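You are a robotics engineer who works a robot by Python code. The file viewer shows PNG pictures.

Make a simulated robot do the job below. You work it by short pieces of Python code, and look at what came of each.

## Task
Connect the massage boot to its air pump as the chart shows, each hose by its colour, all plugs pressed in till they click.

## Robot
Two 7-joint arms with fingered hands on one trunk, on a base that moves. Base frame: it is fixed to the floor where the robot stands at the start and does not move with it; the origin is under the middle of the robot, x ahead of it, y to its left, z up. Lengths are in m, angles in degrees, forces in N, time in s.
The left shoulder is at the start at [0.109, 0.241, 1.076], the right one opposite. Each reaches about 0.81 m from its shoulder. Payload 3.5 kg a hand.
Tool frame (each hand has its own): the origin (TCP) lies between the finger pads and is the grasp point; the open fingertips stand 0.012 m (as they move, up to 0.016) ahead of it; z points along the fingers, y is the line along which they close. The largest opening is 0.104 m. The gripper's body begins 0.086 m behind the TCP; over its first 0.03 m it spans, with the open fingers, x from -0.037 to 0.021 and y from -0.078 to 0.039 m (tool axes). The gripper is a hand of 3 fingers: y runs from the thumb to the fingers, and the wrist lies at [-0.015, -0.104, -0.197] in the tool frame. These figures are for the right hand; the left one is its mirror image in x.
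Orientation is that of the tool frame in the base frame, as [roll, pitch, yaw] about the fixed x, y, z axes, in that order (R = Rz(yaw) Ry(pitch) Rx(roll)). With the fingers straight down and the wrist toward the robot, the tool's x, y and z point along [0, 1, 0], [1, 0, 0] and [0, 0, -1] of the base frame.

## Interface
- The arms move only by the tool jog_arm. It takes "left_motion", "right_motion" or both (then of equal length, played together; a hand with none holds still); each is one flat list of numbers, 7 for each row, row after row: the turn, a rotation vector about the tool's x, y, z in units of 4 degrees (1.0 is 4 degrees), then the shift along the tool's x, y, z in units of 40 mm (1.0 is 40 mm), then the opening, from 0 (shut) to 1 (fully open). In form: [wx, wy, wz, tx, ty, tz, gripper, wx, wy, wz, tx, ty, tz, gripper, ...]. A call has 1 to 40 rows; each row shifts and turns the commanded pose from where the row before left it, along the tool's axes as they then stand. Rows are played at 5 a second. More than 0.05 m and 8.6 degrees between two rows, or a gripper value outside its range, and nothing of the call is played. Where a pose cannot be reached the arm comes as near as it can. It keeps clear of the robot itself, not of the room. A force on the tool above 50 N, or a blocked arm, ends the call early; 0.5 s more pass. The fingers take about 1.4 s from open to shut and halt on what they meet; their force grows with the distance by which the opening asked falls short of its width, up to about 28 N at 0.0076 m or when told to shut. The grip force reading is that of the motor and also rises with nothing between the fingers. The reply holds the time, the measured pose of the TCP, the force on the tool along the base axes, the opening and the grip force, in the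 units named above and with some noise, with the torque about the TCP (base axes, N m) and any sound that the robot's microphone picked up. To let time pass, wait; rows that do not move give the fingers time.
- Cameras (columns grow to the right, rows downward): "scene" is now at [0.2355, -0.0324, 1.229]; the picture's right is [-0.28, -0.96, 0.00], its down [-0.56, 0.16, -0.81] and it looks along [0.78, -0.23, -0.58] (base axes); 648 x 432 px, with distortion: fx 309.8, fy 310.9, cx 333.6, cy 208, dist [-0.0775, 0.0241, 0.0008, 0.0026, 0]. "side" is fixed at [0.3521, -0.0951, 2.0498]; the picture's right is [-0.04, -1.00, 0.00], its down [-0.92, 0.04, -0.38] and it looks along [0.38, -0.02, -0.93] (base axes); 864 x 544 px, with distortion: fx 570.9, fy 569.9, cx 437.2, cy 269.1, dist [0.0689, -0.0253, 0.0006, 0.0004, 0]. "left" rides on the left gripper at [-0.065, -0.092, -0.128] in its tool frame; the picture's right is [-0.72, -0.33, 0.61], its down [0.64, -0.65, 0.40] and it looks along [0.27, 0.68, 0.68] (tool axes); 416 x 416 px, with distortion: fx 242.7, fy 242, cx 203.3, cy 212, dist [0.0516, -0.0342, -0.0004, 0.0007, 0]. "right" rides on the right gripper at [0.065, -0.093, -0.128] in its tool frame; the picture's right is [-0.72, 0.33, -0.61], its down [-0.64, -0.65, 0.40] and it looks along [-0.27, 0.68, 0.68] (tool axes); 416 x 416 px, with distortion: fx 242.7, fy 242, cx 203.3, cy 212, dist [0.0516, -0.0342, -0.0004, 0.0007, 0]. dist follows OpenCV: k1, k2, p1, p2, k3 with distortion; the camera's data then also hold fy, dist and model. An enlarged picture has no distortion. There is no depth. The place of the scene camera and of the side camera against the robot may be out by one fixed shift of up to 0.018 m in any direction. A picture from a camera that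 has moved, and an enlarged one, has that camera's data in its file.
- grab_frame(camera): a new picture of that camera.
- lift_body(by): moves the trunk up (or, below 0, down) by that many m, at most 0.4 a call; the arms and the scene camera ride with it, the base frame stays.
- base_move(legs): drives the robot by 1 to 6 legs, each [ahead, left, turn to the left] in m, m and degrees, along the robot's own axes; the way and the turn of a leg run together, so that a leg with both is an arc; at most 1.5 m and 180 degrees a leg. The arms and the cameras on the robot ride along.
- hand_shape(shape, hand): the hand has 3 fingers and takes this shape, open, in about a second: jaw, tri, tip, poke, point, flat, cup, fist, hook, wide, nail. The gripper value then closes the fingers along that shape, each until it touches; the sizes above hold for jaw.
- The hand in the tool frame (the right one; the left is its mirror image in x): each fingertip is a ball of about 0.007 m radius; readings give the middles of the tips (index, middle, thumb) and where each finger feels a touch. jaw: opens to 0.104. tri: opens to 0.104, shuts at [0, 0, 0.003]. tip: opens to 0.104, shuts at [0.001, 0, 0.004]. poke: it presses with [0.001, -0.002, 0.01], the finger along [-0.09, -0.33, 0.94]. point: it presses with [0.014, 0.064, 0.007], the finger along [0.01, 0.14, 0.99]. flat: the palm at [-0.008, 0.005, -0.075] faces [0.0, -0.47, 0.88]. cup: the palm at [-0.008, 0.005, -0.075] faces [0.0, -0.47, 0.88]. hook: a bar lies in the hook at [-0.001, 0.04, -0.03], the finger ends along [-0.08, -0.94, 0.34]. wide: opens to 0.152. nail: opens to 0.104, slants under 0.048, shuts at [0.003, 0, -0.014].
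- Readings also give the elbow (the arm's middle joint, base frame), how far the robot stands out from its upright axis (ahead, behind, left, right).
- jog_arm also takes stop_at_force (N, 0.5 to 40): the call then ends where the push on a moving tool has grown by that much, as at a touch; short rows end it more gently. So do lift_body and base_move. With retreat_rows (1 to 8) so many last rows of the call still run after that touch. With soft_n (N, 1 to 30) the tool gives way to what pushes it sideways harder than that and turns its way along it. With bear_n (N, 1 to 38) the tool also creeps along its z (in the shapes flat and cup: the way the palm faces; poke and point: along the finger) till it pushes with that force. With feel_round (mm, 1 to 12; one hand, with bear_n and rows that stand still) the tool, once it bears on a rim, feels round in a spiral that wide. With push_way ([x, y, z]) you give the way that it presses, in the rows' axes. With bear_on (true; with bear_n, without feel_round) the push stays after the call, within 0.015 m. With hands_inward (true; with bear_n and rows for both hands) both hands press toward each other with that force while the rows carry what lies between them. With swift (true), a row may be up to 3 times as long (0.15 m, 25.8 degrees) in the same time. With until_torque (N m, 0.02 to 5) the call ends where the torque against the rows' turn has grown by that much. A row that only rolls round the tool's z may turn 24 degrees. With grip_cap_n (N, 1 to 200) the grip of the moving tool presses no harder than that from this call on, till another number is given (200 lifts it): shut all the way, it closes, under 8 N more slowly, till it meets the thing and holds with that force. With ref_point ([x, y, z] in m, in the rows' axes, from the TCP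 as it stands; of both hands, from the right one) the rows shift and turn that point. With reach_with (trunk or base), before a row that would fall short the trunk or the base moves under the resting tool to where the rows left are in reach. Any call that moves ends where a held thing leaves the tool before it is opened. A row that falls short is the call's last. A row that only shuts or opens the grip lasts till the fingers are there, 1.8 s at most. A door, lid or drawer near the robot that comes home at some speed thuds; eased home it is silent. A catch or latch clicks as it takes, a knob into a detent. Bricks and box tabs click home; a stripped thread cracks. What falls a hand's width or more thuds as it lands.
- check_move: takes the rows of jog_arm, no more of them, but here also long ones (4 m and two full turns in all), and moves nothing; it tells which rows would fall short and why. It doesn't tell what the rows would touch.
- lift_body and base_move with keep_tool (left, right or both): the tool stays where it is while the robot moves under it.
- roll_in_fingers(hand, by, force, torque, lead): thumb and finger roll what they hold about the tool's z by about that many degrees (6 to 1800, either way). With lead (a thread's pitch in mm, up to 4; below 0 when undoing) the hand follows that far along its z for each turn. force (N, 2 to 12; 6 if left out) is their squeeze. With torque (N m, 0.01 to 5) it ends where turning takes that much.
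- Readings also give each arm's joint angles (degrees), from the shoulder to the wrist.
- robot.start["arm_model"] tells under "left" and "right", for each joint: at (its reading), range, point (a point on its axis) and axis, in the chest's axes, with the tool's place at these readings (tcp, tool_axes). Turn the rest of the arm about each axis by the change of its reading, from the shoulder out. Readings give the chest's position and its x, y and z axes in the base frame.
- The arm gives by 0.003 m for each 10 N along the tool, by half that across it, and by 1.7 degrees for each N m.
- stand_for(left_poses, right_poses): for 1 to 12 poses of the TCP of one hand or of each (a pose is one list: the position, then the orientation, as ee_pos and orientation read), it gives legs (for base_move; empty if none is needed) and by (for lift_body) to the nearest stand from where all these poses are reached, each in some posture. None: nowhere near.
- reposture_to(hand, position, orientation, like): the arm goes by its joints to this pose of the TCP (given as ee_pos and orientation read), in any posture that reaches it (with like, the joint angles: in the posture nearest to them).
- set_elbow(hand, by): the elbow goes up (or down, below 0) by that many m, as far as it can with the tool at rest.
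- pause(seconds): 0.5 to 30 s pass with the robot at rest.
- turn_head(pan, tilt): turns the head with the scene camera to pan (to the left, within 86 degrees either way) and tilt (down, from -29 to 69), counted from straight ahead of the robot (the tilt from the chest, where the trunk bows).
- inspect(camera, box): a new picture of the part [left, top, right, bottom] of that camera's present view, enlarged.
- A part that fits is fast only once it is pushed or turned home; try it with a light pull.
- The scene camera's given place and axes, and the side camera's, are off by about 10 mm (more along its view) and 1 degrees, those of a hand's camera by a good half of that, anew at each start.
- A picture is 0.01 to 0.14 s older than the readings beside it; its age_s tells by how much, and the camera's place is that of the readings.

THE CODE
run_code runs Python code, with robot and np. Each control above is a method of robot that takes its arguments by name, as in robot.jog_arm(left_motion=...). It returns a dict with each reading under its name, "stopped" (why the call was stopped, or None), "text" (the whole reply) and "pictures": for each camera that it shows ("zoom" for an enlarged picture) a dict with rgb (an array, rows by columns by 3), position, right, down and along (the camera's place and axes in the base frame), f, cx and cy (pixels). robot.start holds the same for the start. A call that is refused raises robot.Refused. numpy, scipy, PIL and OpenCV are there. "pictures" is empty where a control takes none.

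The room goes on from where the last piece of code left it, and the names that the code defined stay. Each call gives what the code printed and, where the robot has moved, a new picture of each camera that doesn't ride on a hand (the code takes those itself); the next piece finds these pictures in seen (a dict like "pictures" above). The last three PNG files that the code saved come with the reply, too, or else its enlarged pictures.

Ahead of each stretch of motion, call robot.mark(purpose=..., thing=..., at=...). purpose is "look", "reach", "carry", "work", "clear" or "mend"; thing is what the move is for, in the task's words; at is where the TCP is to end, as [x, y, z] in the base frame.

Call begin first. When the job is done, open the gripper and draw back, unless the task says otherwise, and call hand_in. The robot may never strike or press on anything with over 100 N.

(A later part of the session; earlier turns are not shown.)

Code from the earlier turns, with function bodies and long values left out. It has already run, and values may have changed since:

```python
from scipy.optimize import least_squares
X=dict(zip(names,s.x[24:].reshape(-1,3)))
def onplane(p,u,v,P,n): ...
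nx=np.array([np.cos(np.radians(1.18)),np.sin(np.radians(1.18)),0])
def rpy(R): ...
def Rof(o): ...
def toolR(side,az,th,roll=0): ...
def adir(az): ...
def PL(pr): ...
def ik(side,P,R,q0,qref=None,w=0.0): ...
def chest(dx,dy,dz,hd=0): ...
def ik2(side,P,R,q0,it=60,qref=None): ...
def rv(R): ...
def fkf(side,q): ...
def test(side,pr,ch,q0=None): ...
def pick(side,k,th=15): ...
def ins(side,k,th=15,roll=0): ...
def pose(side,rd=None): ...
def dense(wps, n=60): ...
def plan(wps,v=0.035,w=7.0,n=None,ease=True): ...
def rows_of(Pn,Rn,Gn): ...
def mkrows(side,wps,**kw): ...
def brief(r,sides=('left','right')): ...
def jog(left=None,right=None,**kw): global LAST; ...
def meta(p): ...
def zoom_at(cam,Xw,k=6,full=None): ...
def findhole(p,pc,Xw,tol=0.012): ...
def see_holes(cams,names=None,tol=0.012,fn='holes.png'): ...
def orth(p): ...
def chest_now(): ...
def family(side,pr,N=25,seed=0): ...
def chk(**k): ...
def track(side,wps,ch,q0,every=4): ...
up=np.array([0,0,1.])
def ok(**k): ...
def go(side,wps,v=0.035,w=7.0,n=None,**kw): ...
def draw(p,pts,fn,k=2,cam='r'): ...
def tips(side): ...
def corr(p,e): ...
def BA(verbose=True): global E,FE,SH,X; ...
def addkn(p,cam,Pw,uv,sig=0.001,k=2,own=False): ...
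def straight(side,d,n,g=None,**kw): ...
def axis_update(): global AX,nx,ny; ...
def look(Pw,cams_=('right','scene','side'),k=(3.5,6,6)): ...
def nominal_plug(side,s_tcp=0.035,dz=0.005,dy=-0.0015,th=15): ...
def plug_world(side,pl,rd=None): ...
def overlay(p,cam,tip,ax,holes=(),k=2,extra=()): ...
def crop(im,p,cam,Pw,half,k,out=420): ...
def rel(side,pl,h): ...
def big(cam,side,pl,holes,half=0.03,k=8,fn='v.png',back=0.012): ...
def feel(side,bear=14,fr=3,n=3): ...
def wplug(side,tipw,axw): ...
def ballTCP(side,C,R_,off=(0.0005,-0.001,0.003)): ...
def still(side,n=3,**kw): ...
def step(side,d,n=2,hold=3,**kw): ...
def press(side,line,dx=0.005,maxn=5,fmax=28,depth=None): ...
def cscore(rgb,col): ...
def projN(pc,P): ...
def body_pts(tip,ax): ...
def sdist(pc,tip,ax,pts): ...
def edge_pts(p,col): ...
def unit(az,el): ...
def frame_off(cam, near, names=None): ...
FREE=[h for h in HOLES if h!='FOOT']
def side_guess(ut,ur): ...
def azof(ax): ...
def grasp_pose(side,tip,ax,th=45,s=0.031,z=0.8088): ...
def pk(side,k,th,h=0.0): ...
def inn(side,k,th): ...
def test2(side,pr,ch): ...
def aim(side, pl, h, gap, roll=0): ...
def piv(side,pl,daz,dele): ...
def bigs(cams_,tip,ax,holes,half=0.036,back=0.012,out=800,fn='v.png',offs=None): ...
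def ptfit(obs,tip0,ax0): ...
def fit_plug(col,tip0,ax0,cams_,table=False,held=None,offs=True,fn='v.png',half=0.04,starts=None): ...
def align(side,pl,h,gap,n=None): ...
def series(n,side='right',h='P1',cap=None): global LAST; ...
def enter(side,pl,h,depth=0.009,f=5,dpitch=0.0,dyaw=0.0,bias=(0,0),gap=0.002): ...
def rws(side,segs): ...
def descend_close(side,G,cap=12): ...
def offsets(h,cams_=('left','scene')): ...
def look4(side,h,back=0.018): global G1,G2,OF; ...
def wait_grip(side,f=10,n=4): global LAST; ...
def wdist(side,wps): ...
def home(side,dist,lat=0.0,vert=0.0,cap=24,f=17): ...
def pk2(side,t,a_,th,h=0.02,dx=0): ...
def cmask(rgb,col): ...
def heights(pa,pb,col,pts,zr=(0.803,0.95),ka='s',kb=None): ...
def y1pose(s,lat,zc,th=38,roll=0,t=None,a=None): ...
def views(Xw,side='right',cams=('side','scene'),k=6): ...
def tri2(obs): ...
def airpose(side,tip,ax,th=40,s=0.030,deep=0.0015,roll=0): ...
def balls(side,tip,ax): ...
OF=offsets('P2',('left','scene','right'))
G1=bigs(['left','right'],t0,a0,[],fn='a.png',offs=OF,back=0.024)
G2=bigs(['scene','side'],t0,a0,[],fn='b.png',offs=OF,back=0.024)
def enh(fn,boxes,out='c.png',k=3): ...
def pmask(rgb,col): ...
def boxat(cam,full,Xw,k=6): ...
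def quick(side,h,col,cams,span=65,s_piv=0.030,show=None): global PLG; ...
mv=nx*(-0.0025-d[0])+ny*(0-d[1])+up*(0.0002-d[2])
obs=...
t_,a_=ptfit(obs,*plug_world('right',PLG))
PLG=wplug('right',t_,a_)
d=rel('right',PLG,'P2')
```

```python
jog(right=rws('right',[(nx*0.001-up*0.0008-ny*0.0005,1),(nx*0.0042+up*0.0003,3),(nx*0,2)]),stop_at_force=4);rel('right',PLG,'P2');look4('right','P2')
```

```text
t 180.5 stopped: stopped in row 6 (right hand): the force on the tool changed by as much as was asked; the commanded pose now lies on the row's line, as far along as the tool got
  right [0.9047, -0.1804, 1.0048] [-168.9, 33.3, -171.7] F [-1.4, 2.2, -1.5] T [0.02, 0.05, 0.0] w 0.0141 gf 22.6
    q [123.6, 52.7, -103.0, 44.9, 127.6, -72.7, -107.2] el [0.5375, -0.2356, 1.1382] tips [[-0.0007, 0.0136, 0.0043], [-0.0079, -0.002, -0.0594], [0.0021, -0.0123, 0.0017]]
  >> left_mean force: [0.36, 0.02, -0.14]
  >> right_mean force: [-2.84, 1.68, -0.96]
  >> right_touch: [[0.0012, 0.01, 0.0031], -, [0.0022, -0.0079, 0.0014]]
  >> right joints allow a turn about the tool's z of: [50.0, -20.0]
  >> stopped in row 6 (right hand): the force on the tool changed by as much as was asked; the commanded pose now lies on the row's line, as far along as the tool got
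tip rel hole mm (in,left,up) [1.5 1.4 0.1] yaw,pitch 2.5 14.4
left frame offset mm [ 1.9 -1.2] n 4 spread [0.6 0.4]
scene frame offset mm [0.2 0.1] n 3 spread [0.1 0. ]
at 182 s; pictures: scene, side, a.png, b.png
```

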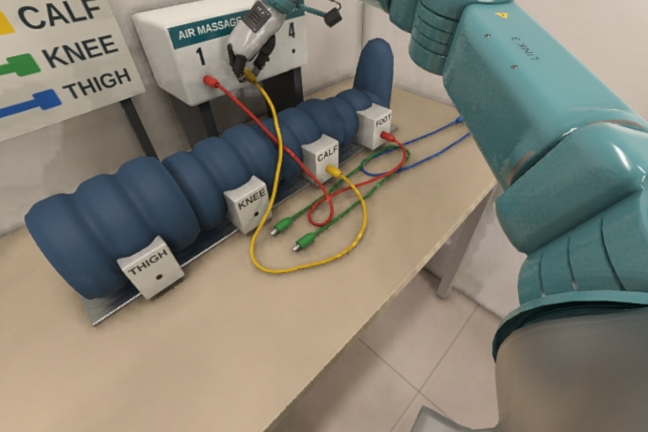

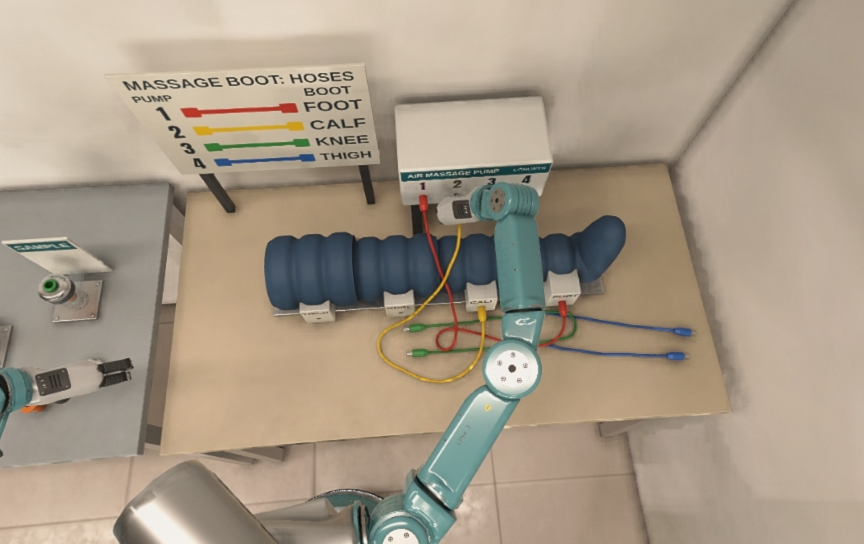

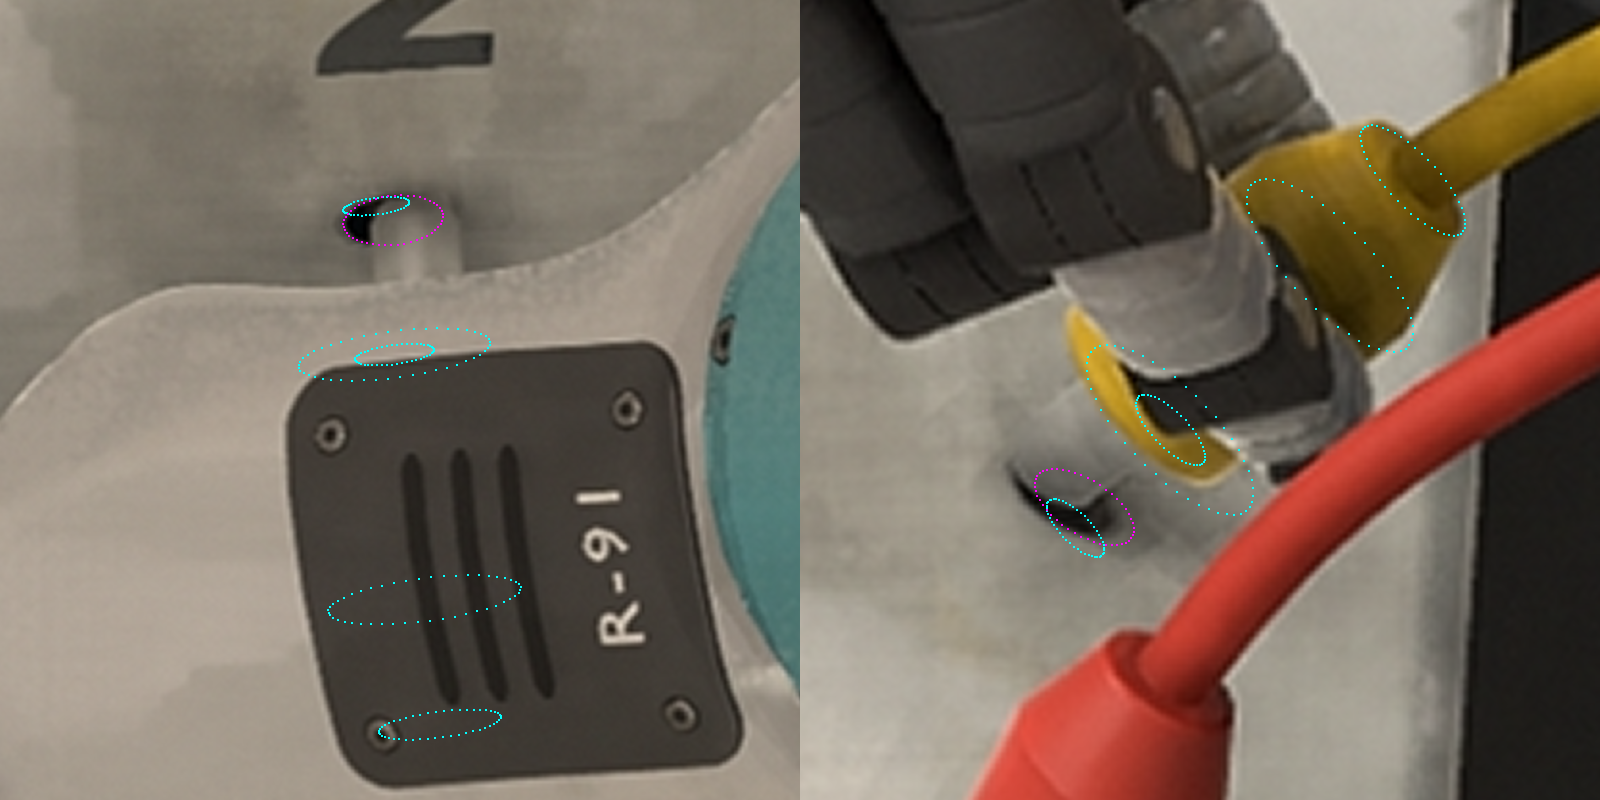

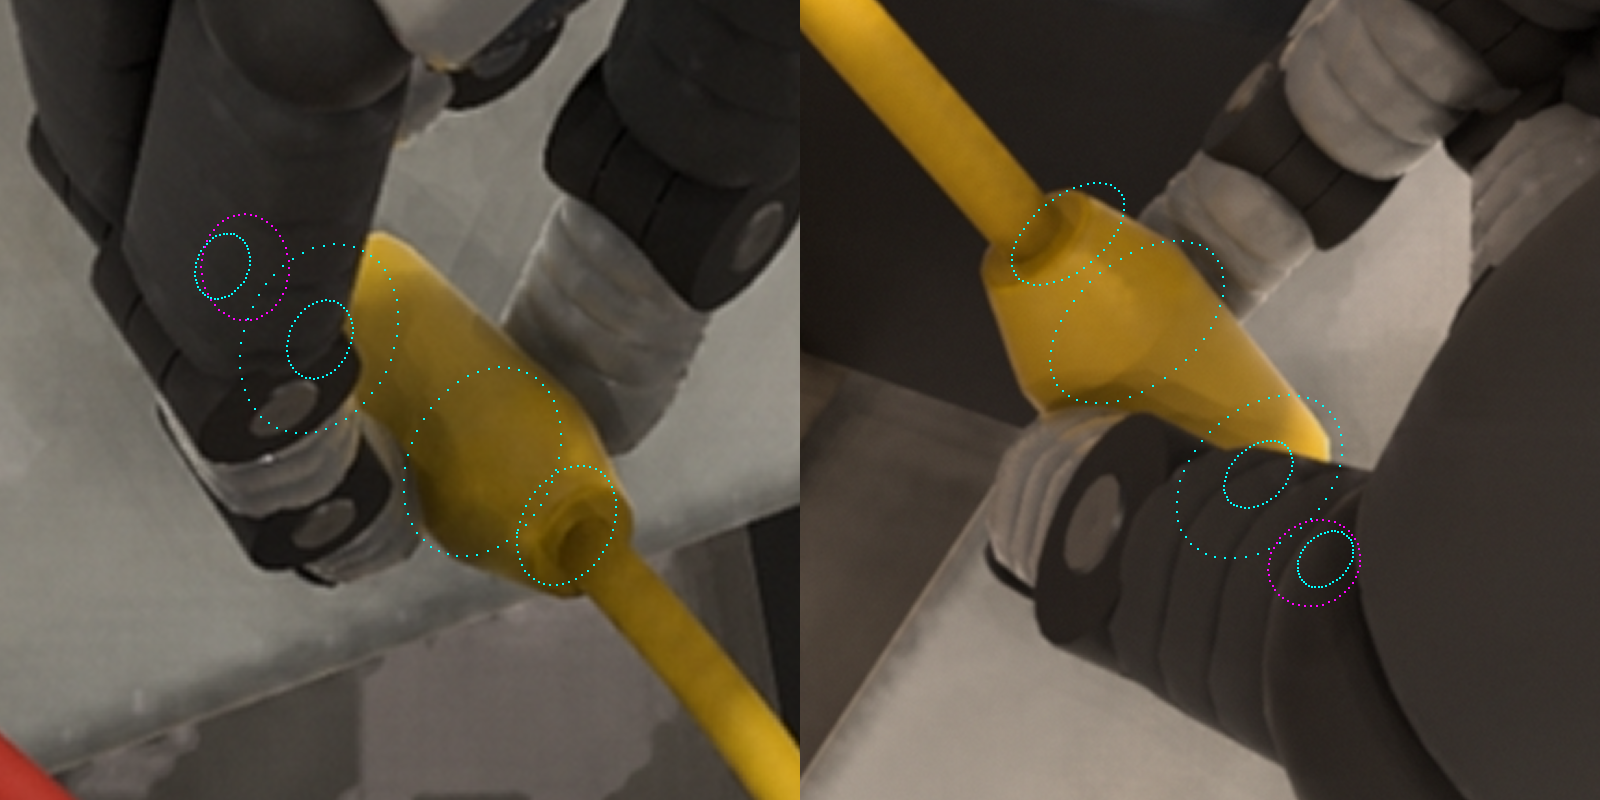

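```python
FREE0=list(FREE);FREE.remove('P2')
look4('right','P2')
enh('a.png',[(310,140,490,300,40,190),(980,380,1200,580,60,200)],k=4)
```

```text
left frame offset mm [ 0.5 -1.9] n 3 spread [0.2 0.4]
scene frame offset mm [0.1 0.1] n 3 spread [0.1 0. ]
at 187 s; pictures: a.png, b.png, c.png
```

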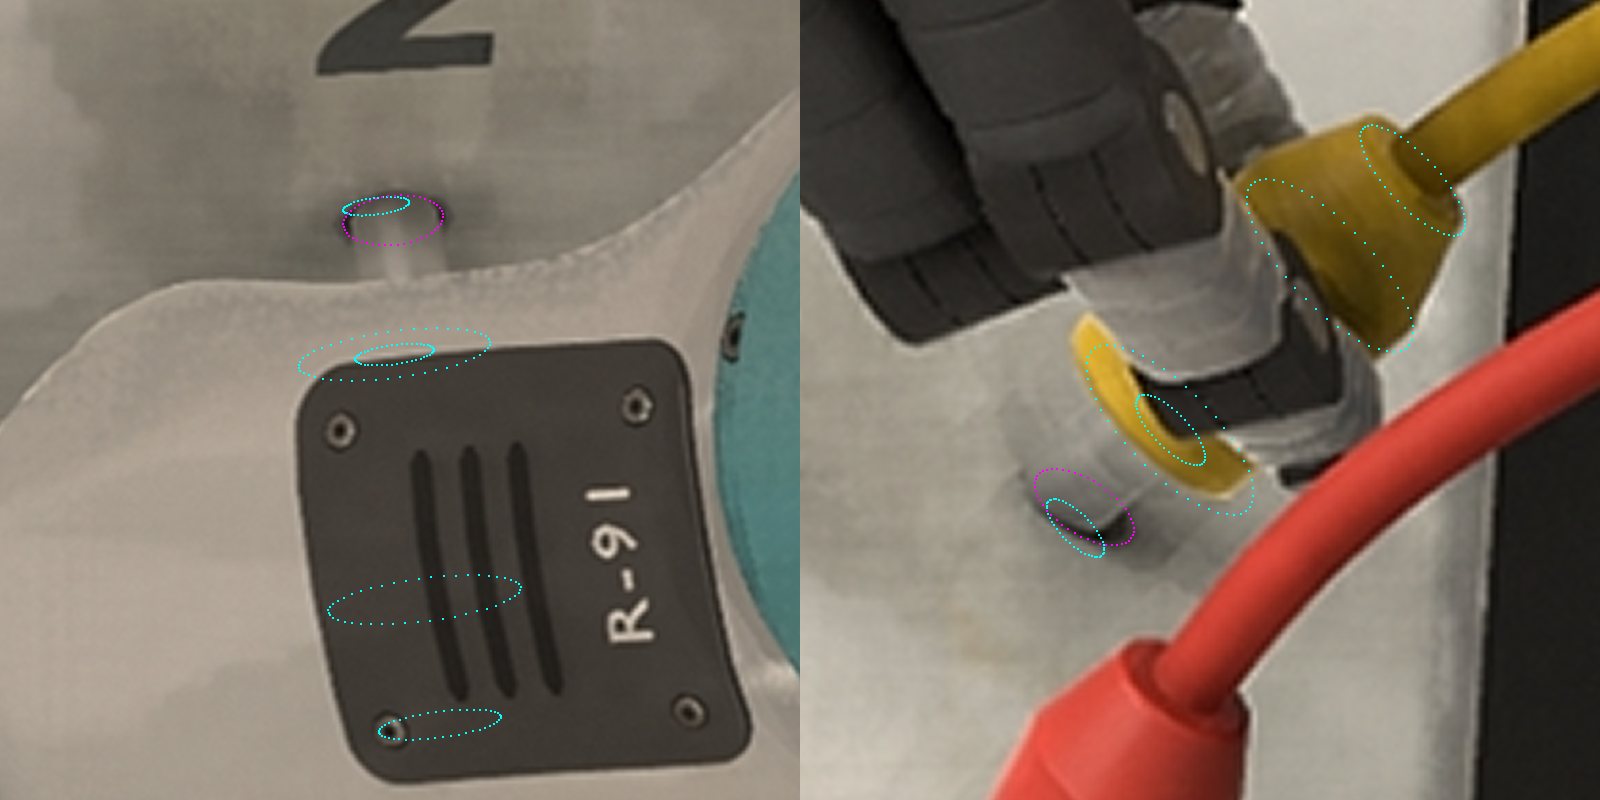

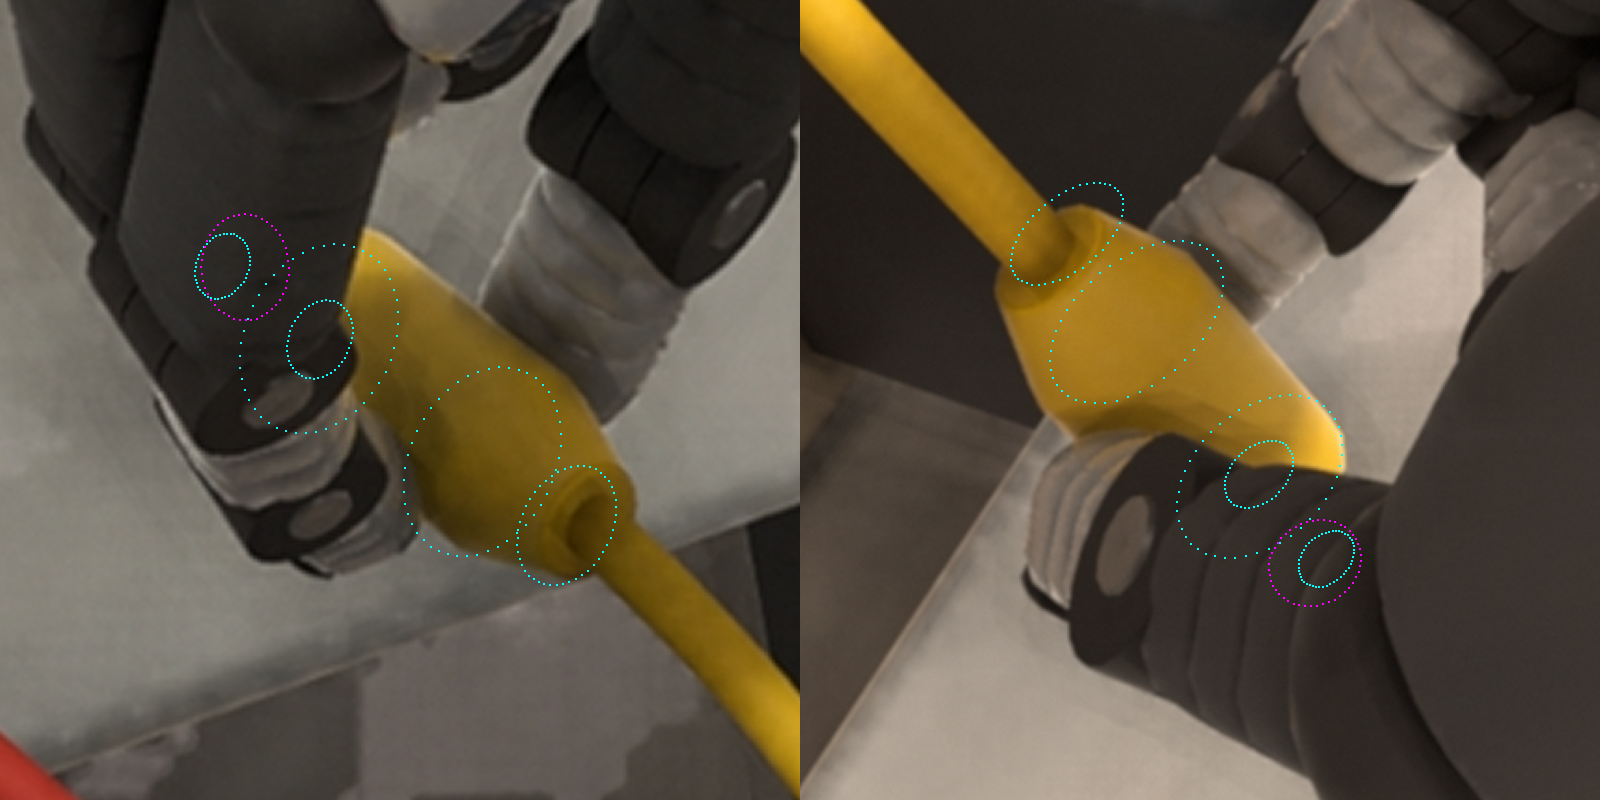

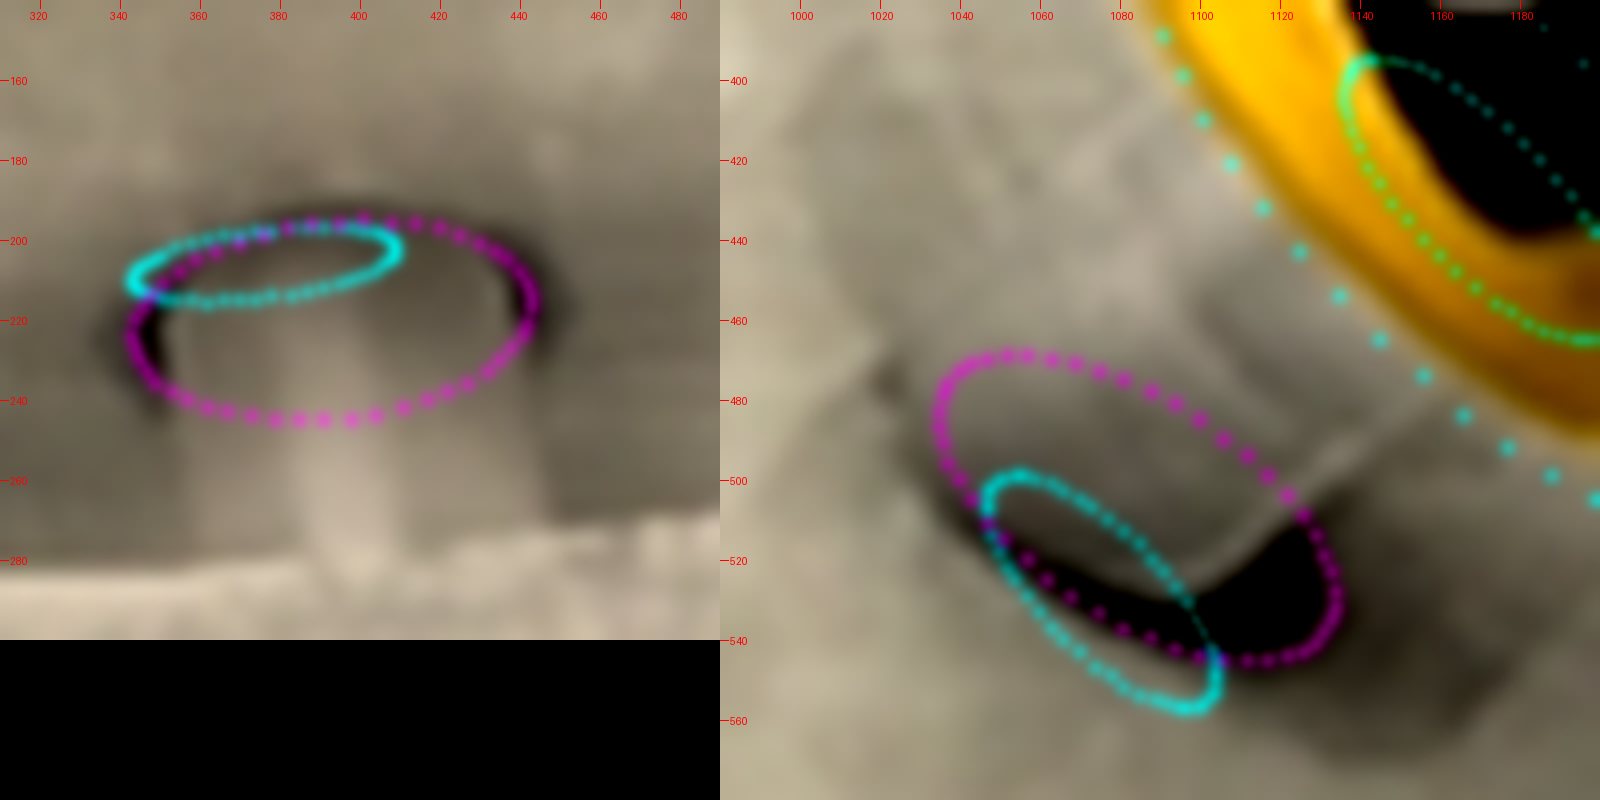

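```python
jog(right=rws('right',[(-up*0.0016,2),(nx*0.0035,3),(nx*0,2)]),stop_at_force=5,grip_cap_n=19);rel('right',PLG,'P2')
BOX={cam:boxat(cam,robot.grab_frame(camera=cam)['pictures'][cam],X['P2']-nx*0.015) for cam in ('side','left')}
G1=bigs(['side','left'],*plug_world('right',PLG),['P2'],fn='a.png',offs=OF,back=0.018)
```

```text
t 190.5 stopped: None
  right [0.908, -0.1823, 1.0031] [-168.9, 33.3, -171.7] F [-3.5, 1.9, -0.8] T [-0.01, 0.01, 0.03] w 0.0136 gf 19.8
    q [123.0, 51.9, -102.7, 43.1, 127.8, -73.0, -107.9] el [0.5421, -0.2307, 1.1423] tips [[0.0007, 0.014, 0.0045], [-0.0079, -0.002, -0.0594], [0.0014, -0.0125, 0.0025]]
  >> left_mean force: [0.2, -0.3, 0.03]
  >> right_mean force: [-4.19, 1.79, -0.71]
  >> right_touch: [[0.0012, 0.0098, 0.0046], -, [0.0014, -0.0078, 0.0027]]
  >> right joints allow a turn about the tool's z of: [50.0, -10.0]
tip rel hole mm (in,left,up) [ 4.8 -0.6 -1.6] yaw,pitch 2.5 14.4
at 191 s; pictures: scene, side, a.png
```

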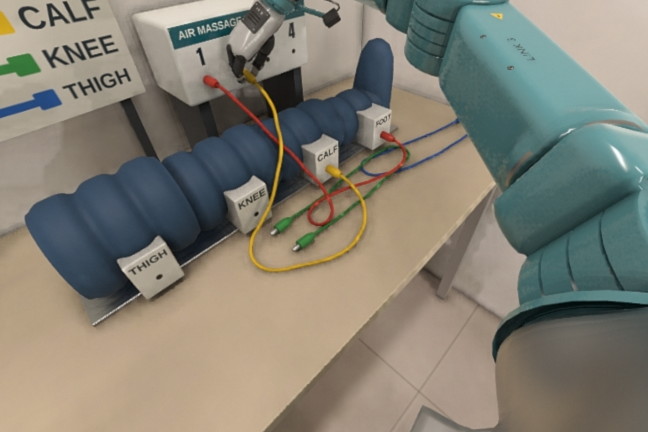

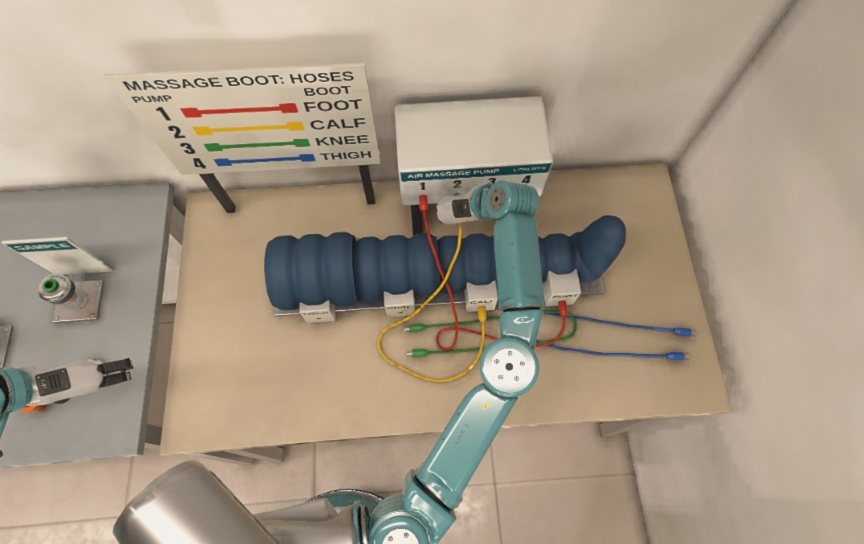

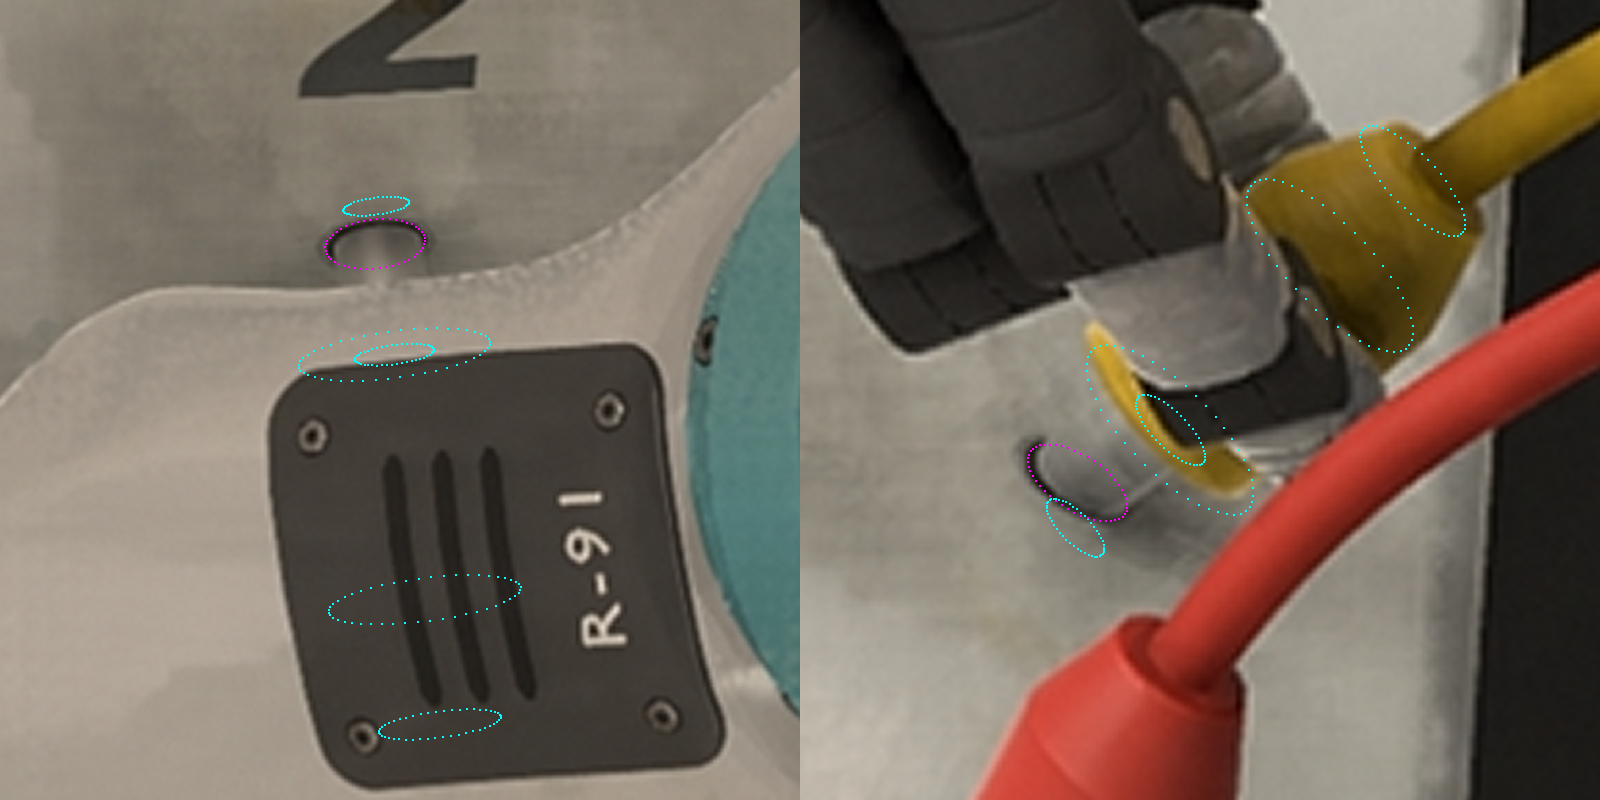

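```python
print(ok(right_motion=rws('right',[(up*0.0105+ny*0.0015,4),(nx*0.016,4)])))
jog(right=rws('right',[(up*0.0105+ny*0.0014+nx*0.0008,6),(nx*0,2)]),stop_at_force=7,grip_cap_n=17)
P_,R_=pose('right');piv=P_+R_@np.array([0.0008,0.0007,0.003]);tp=X['P2']+nx*np.sqrt(max(0.030**2-(piv[2]-X['P2'][2])**2,0))+nx*((piv-X['P2'])@nx)
PLG=wplug('right',tp,(tp-piv)/np.linalg.norm(tp-piv));rel('right',PLG,'P2');look4('right','P2')
```

```text
True
t 192.3 stopped: None
  right [0.9085, -0.1795, 1.0116] [-168.8, 32.9, -171.7] F [-4.7, 0.9, -3.2] T [-0.02, 0.08, 0.01] w 0.0137 gf 17.0
    q [123.6, 50.5, -102.2, 41.1, 127.5, -74.6, -107.8] el [0.5403, -0.2303, 1.1441] tips [[0.0007, 0.014, 0.0045], [-0.0079, -0.002, -0.0594], [0.0012, -0.0131, 0.003]]
  >> left_mean force: [-0.02, 0.09, -0.21]
  >> right_mean force: [-4.12, 1.04, -3.46]
  >> right_touch: [[0.0008, 0.0096, 0.0038], -, [0.0011, -0.0075, 0.0027]]
  >> right joints allow a turn about the tool's z of: [50.0, -10.0]
tip rel hole mm (in,left,up) [ 6. -0.  0.] yaw,pitch -1.0 4.3
left frame offset mm [ 0.5 -1.9] n 3 spread [0.3 0.3]
scene frame offset mm [0.2 0.1] n 4 spread [0.1 0. ]
at 192 s; pictures: scene, side, a.png, b.png
```

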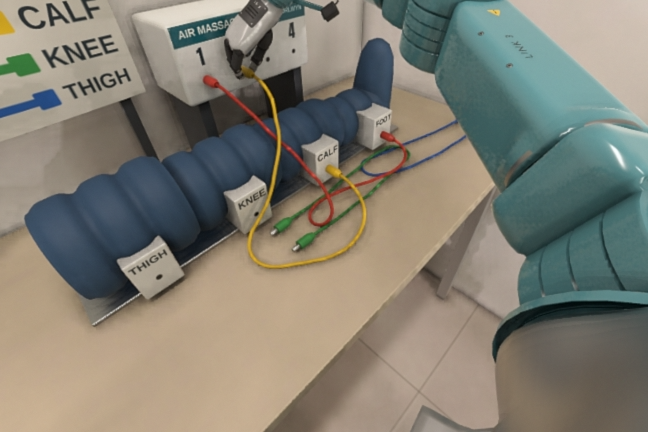

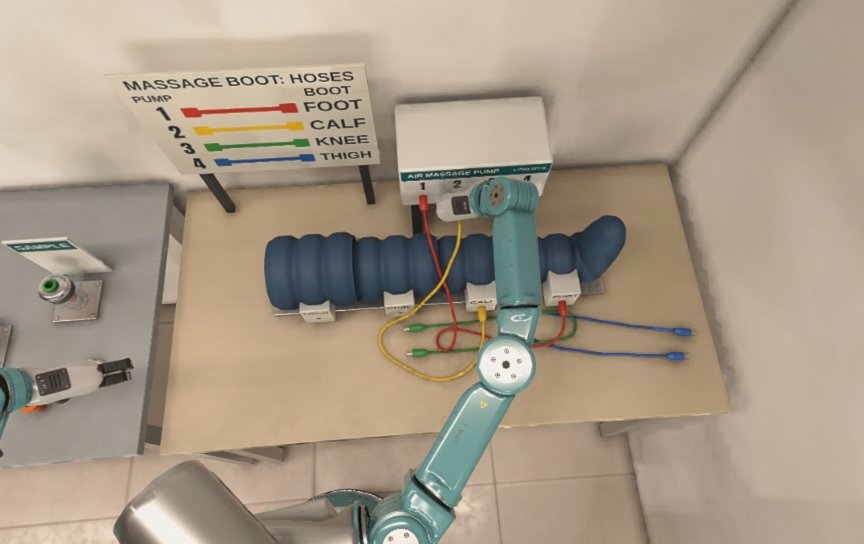

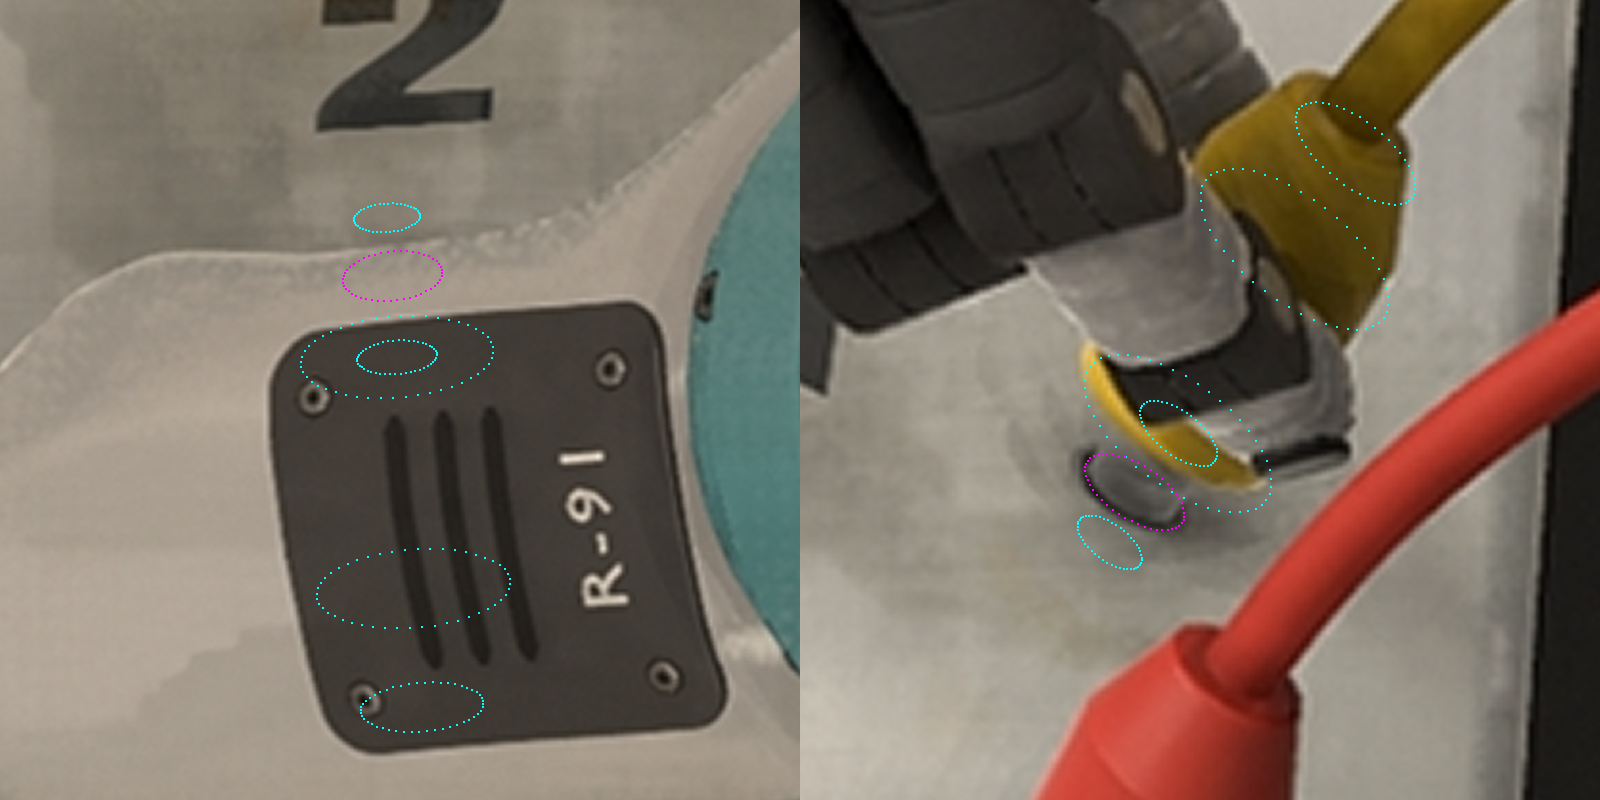

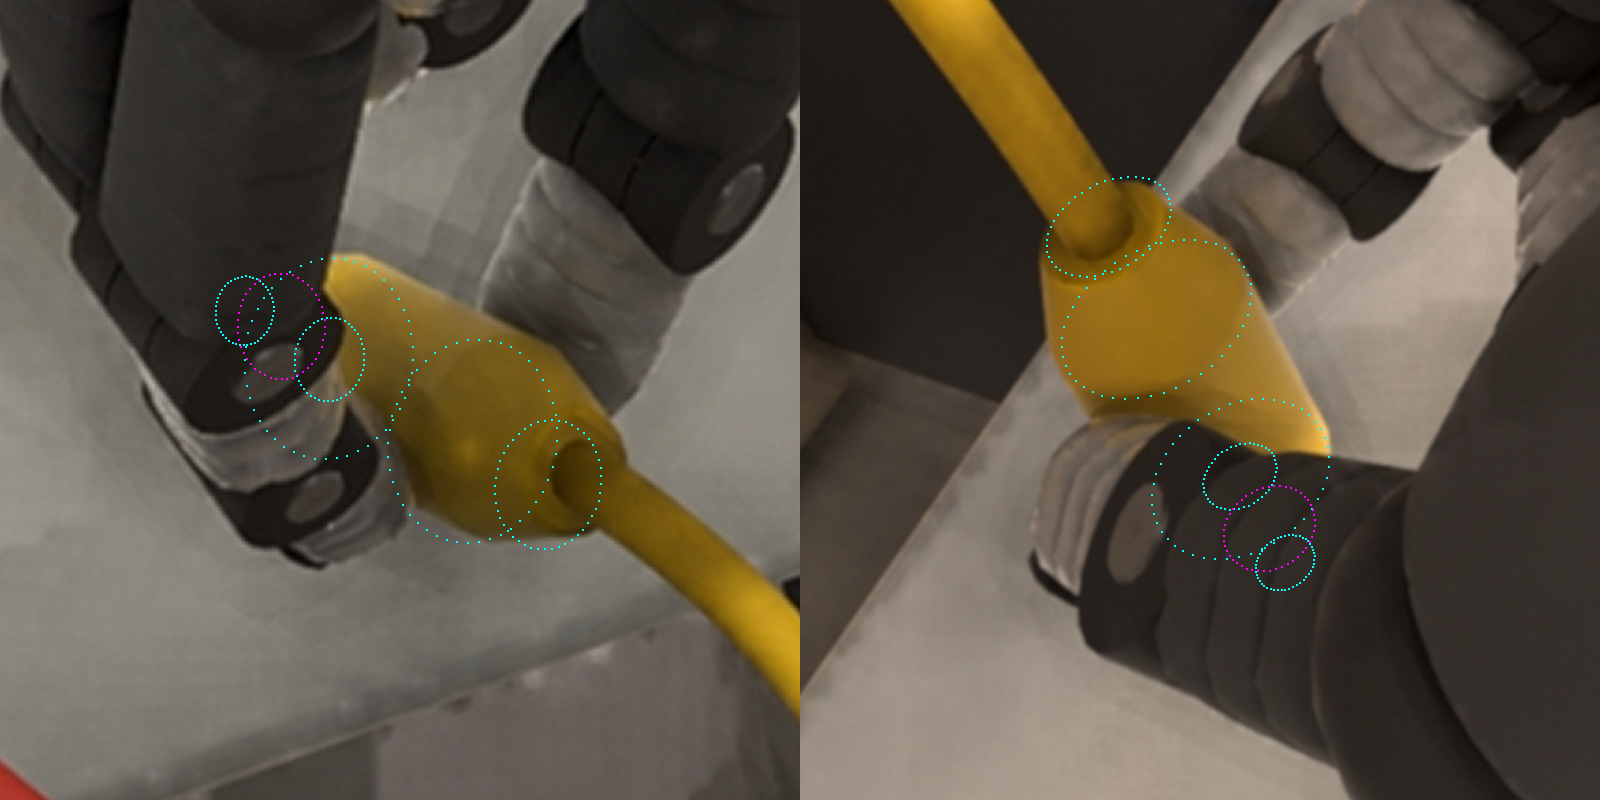

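```python
def holefit(obs,h):
    def f(x):
        ax=unit(np.radians(AX+x[1]),np.radians(x[2]));tip=X[h]+ax*x[0];r=[]
        for q,s_,uv in obs:
            C=tip-ax*s_;r+=list((projN(q,C[None])[0]-uv)/q['f']*((C-q['position'])@q['along'])*1000)
        return np.array(r)
    s=least_squares(f,[0.004,0,0],x_scale=[.001,1,1]);x=s.x;print('res',s.fun.round(1),'depth',round(x[0]*1000,1),'yaw',round(x[1],1),'pitch',round(x[2],1))
    ax=unit(np.radians(AX+x[1]),np.radians(x[2]));return X[h]+ax*x[0],ax,x
t_,a_,x_=holefit([(G1['left'],.0138,(1173,417)),(G1['left'],.048,(1352,126)),(G2['scene'],.048,(570,477))],'P2')
PLG=wplug('right',t_,a_)
```

```text
res [ 0.5  0.1  0.1  0.1 -0.  -0.3] depth 4.9 yaw 1.0 pitch 3.7
at 192 s; pictures: none, as the robot has not moved
```

```python
r=home('right',0.0155,lat=-0.0005,vert=0.0016,cap=24,f=15);rel('right',PLG,'P2');look4('right','P2')
```

```text
t 195.0 stopped: stopped in row 10 (right hand): the force on the tool changed by as much as was asked; the commanded pose now lies on the row's line, as far along as the tool got
  right [0.918, -0.1785, 1.0144] [-169.2, 32.6, -171.5] F [-1.8, 2.1, -2.3] T [0.0, 0.03, 0.03] w 0.0126 gf 23.9
    q [122.0, 45.5, -100.7, 31.2, 128.2, -78.3, -111.7] el [0.5576, -0.2046, 1.1434] tips [[0.0, 0.0128, 0.0038], [-0.0079, -0.002, -0.0594], [0.0032, -0.0105, 0.0017]]
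  >> right_touch: [[0.0008, 0.0101, 0.0043], -, [0.0035, -0.0085, 0.0021]]
  >> right joints allow a turn about the tool's z of: [50.0, 0.0]
  >> stopped in row 10 (right hand): the force on the tool changed by as much as was asked; the commanded pose now lies on the row's line, as far along as the tool got
tip rel hole mm (in,left,up) [14.4  1.1  2.9] yaw,pitch 1.4 3.3
left frame offset mm [ 0.5 -2. ] n 3 spread [0.2 0.3]
scene frame offset mm [0.1 0. ] n 4 spread [0.6 0.1]
at 195 s; pictures: scene, side, a.png, b.png
```

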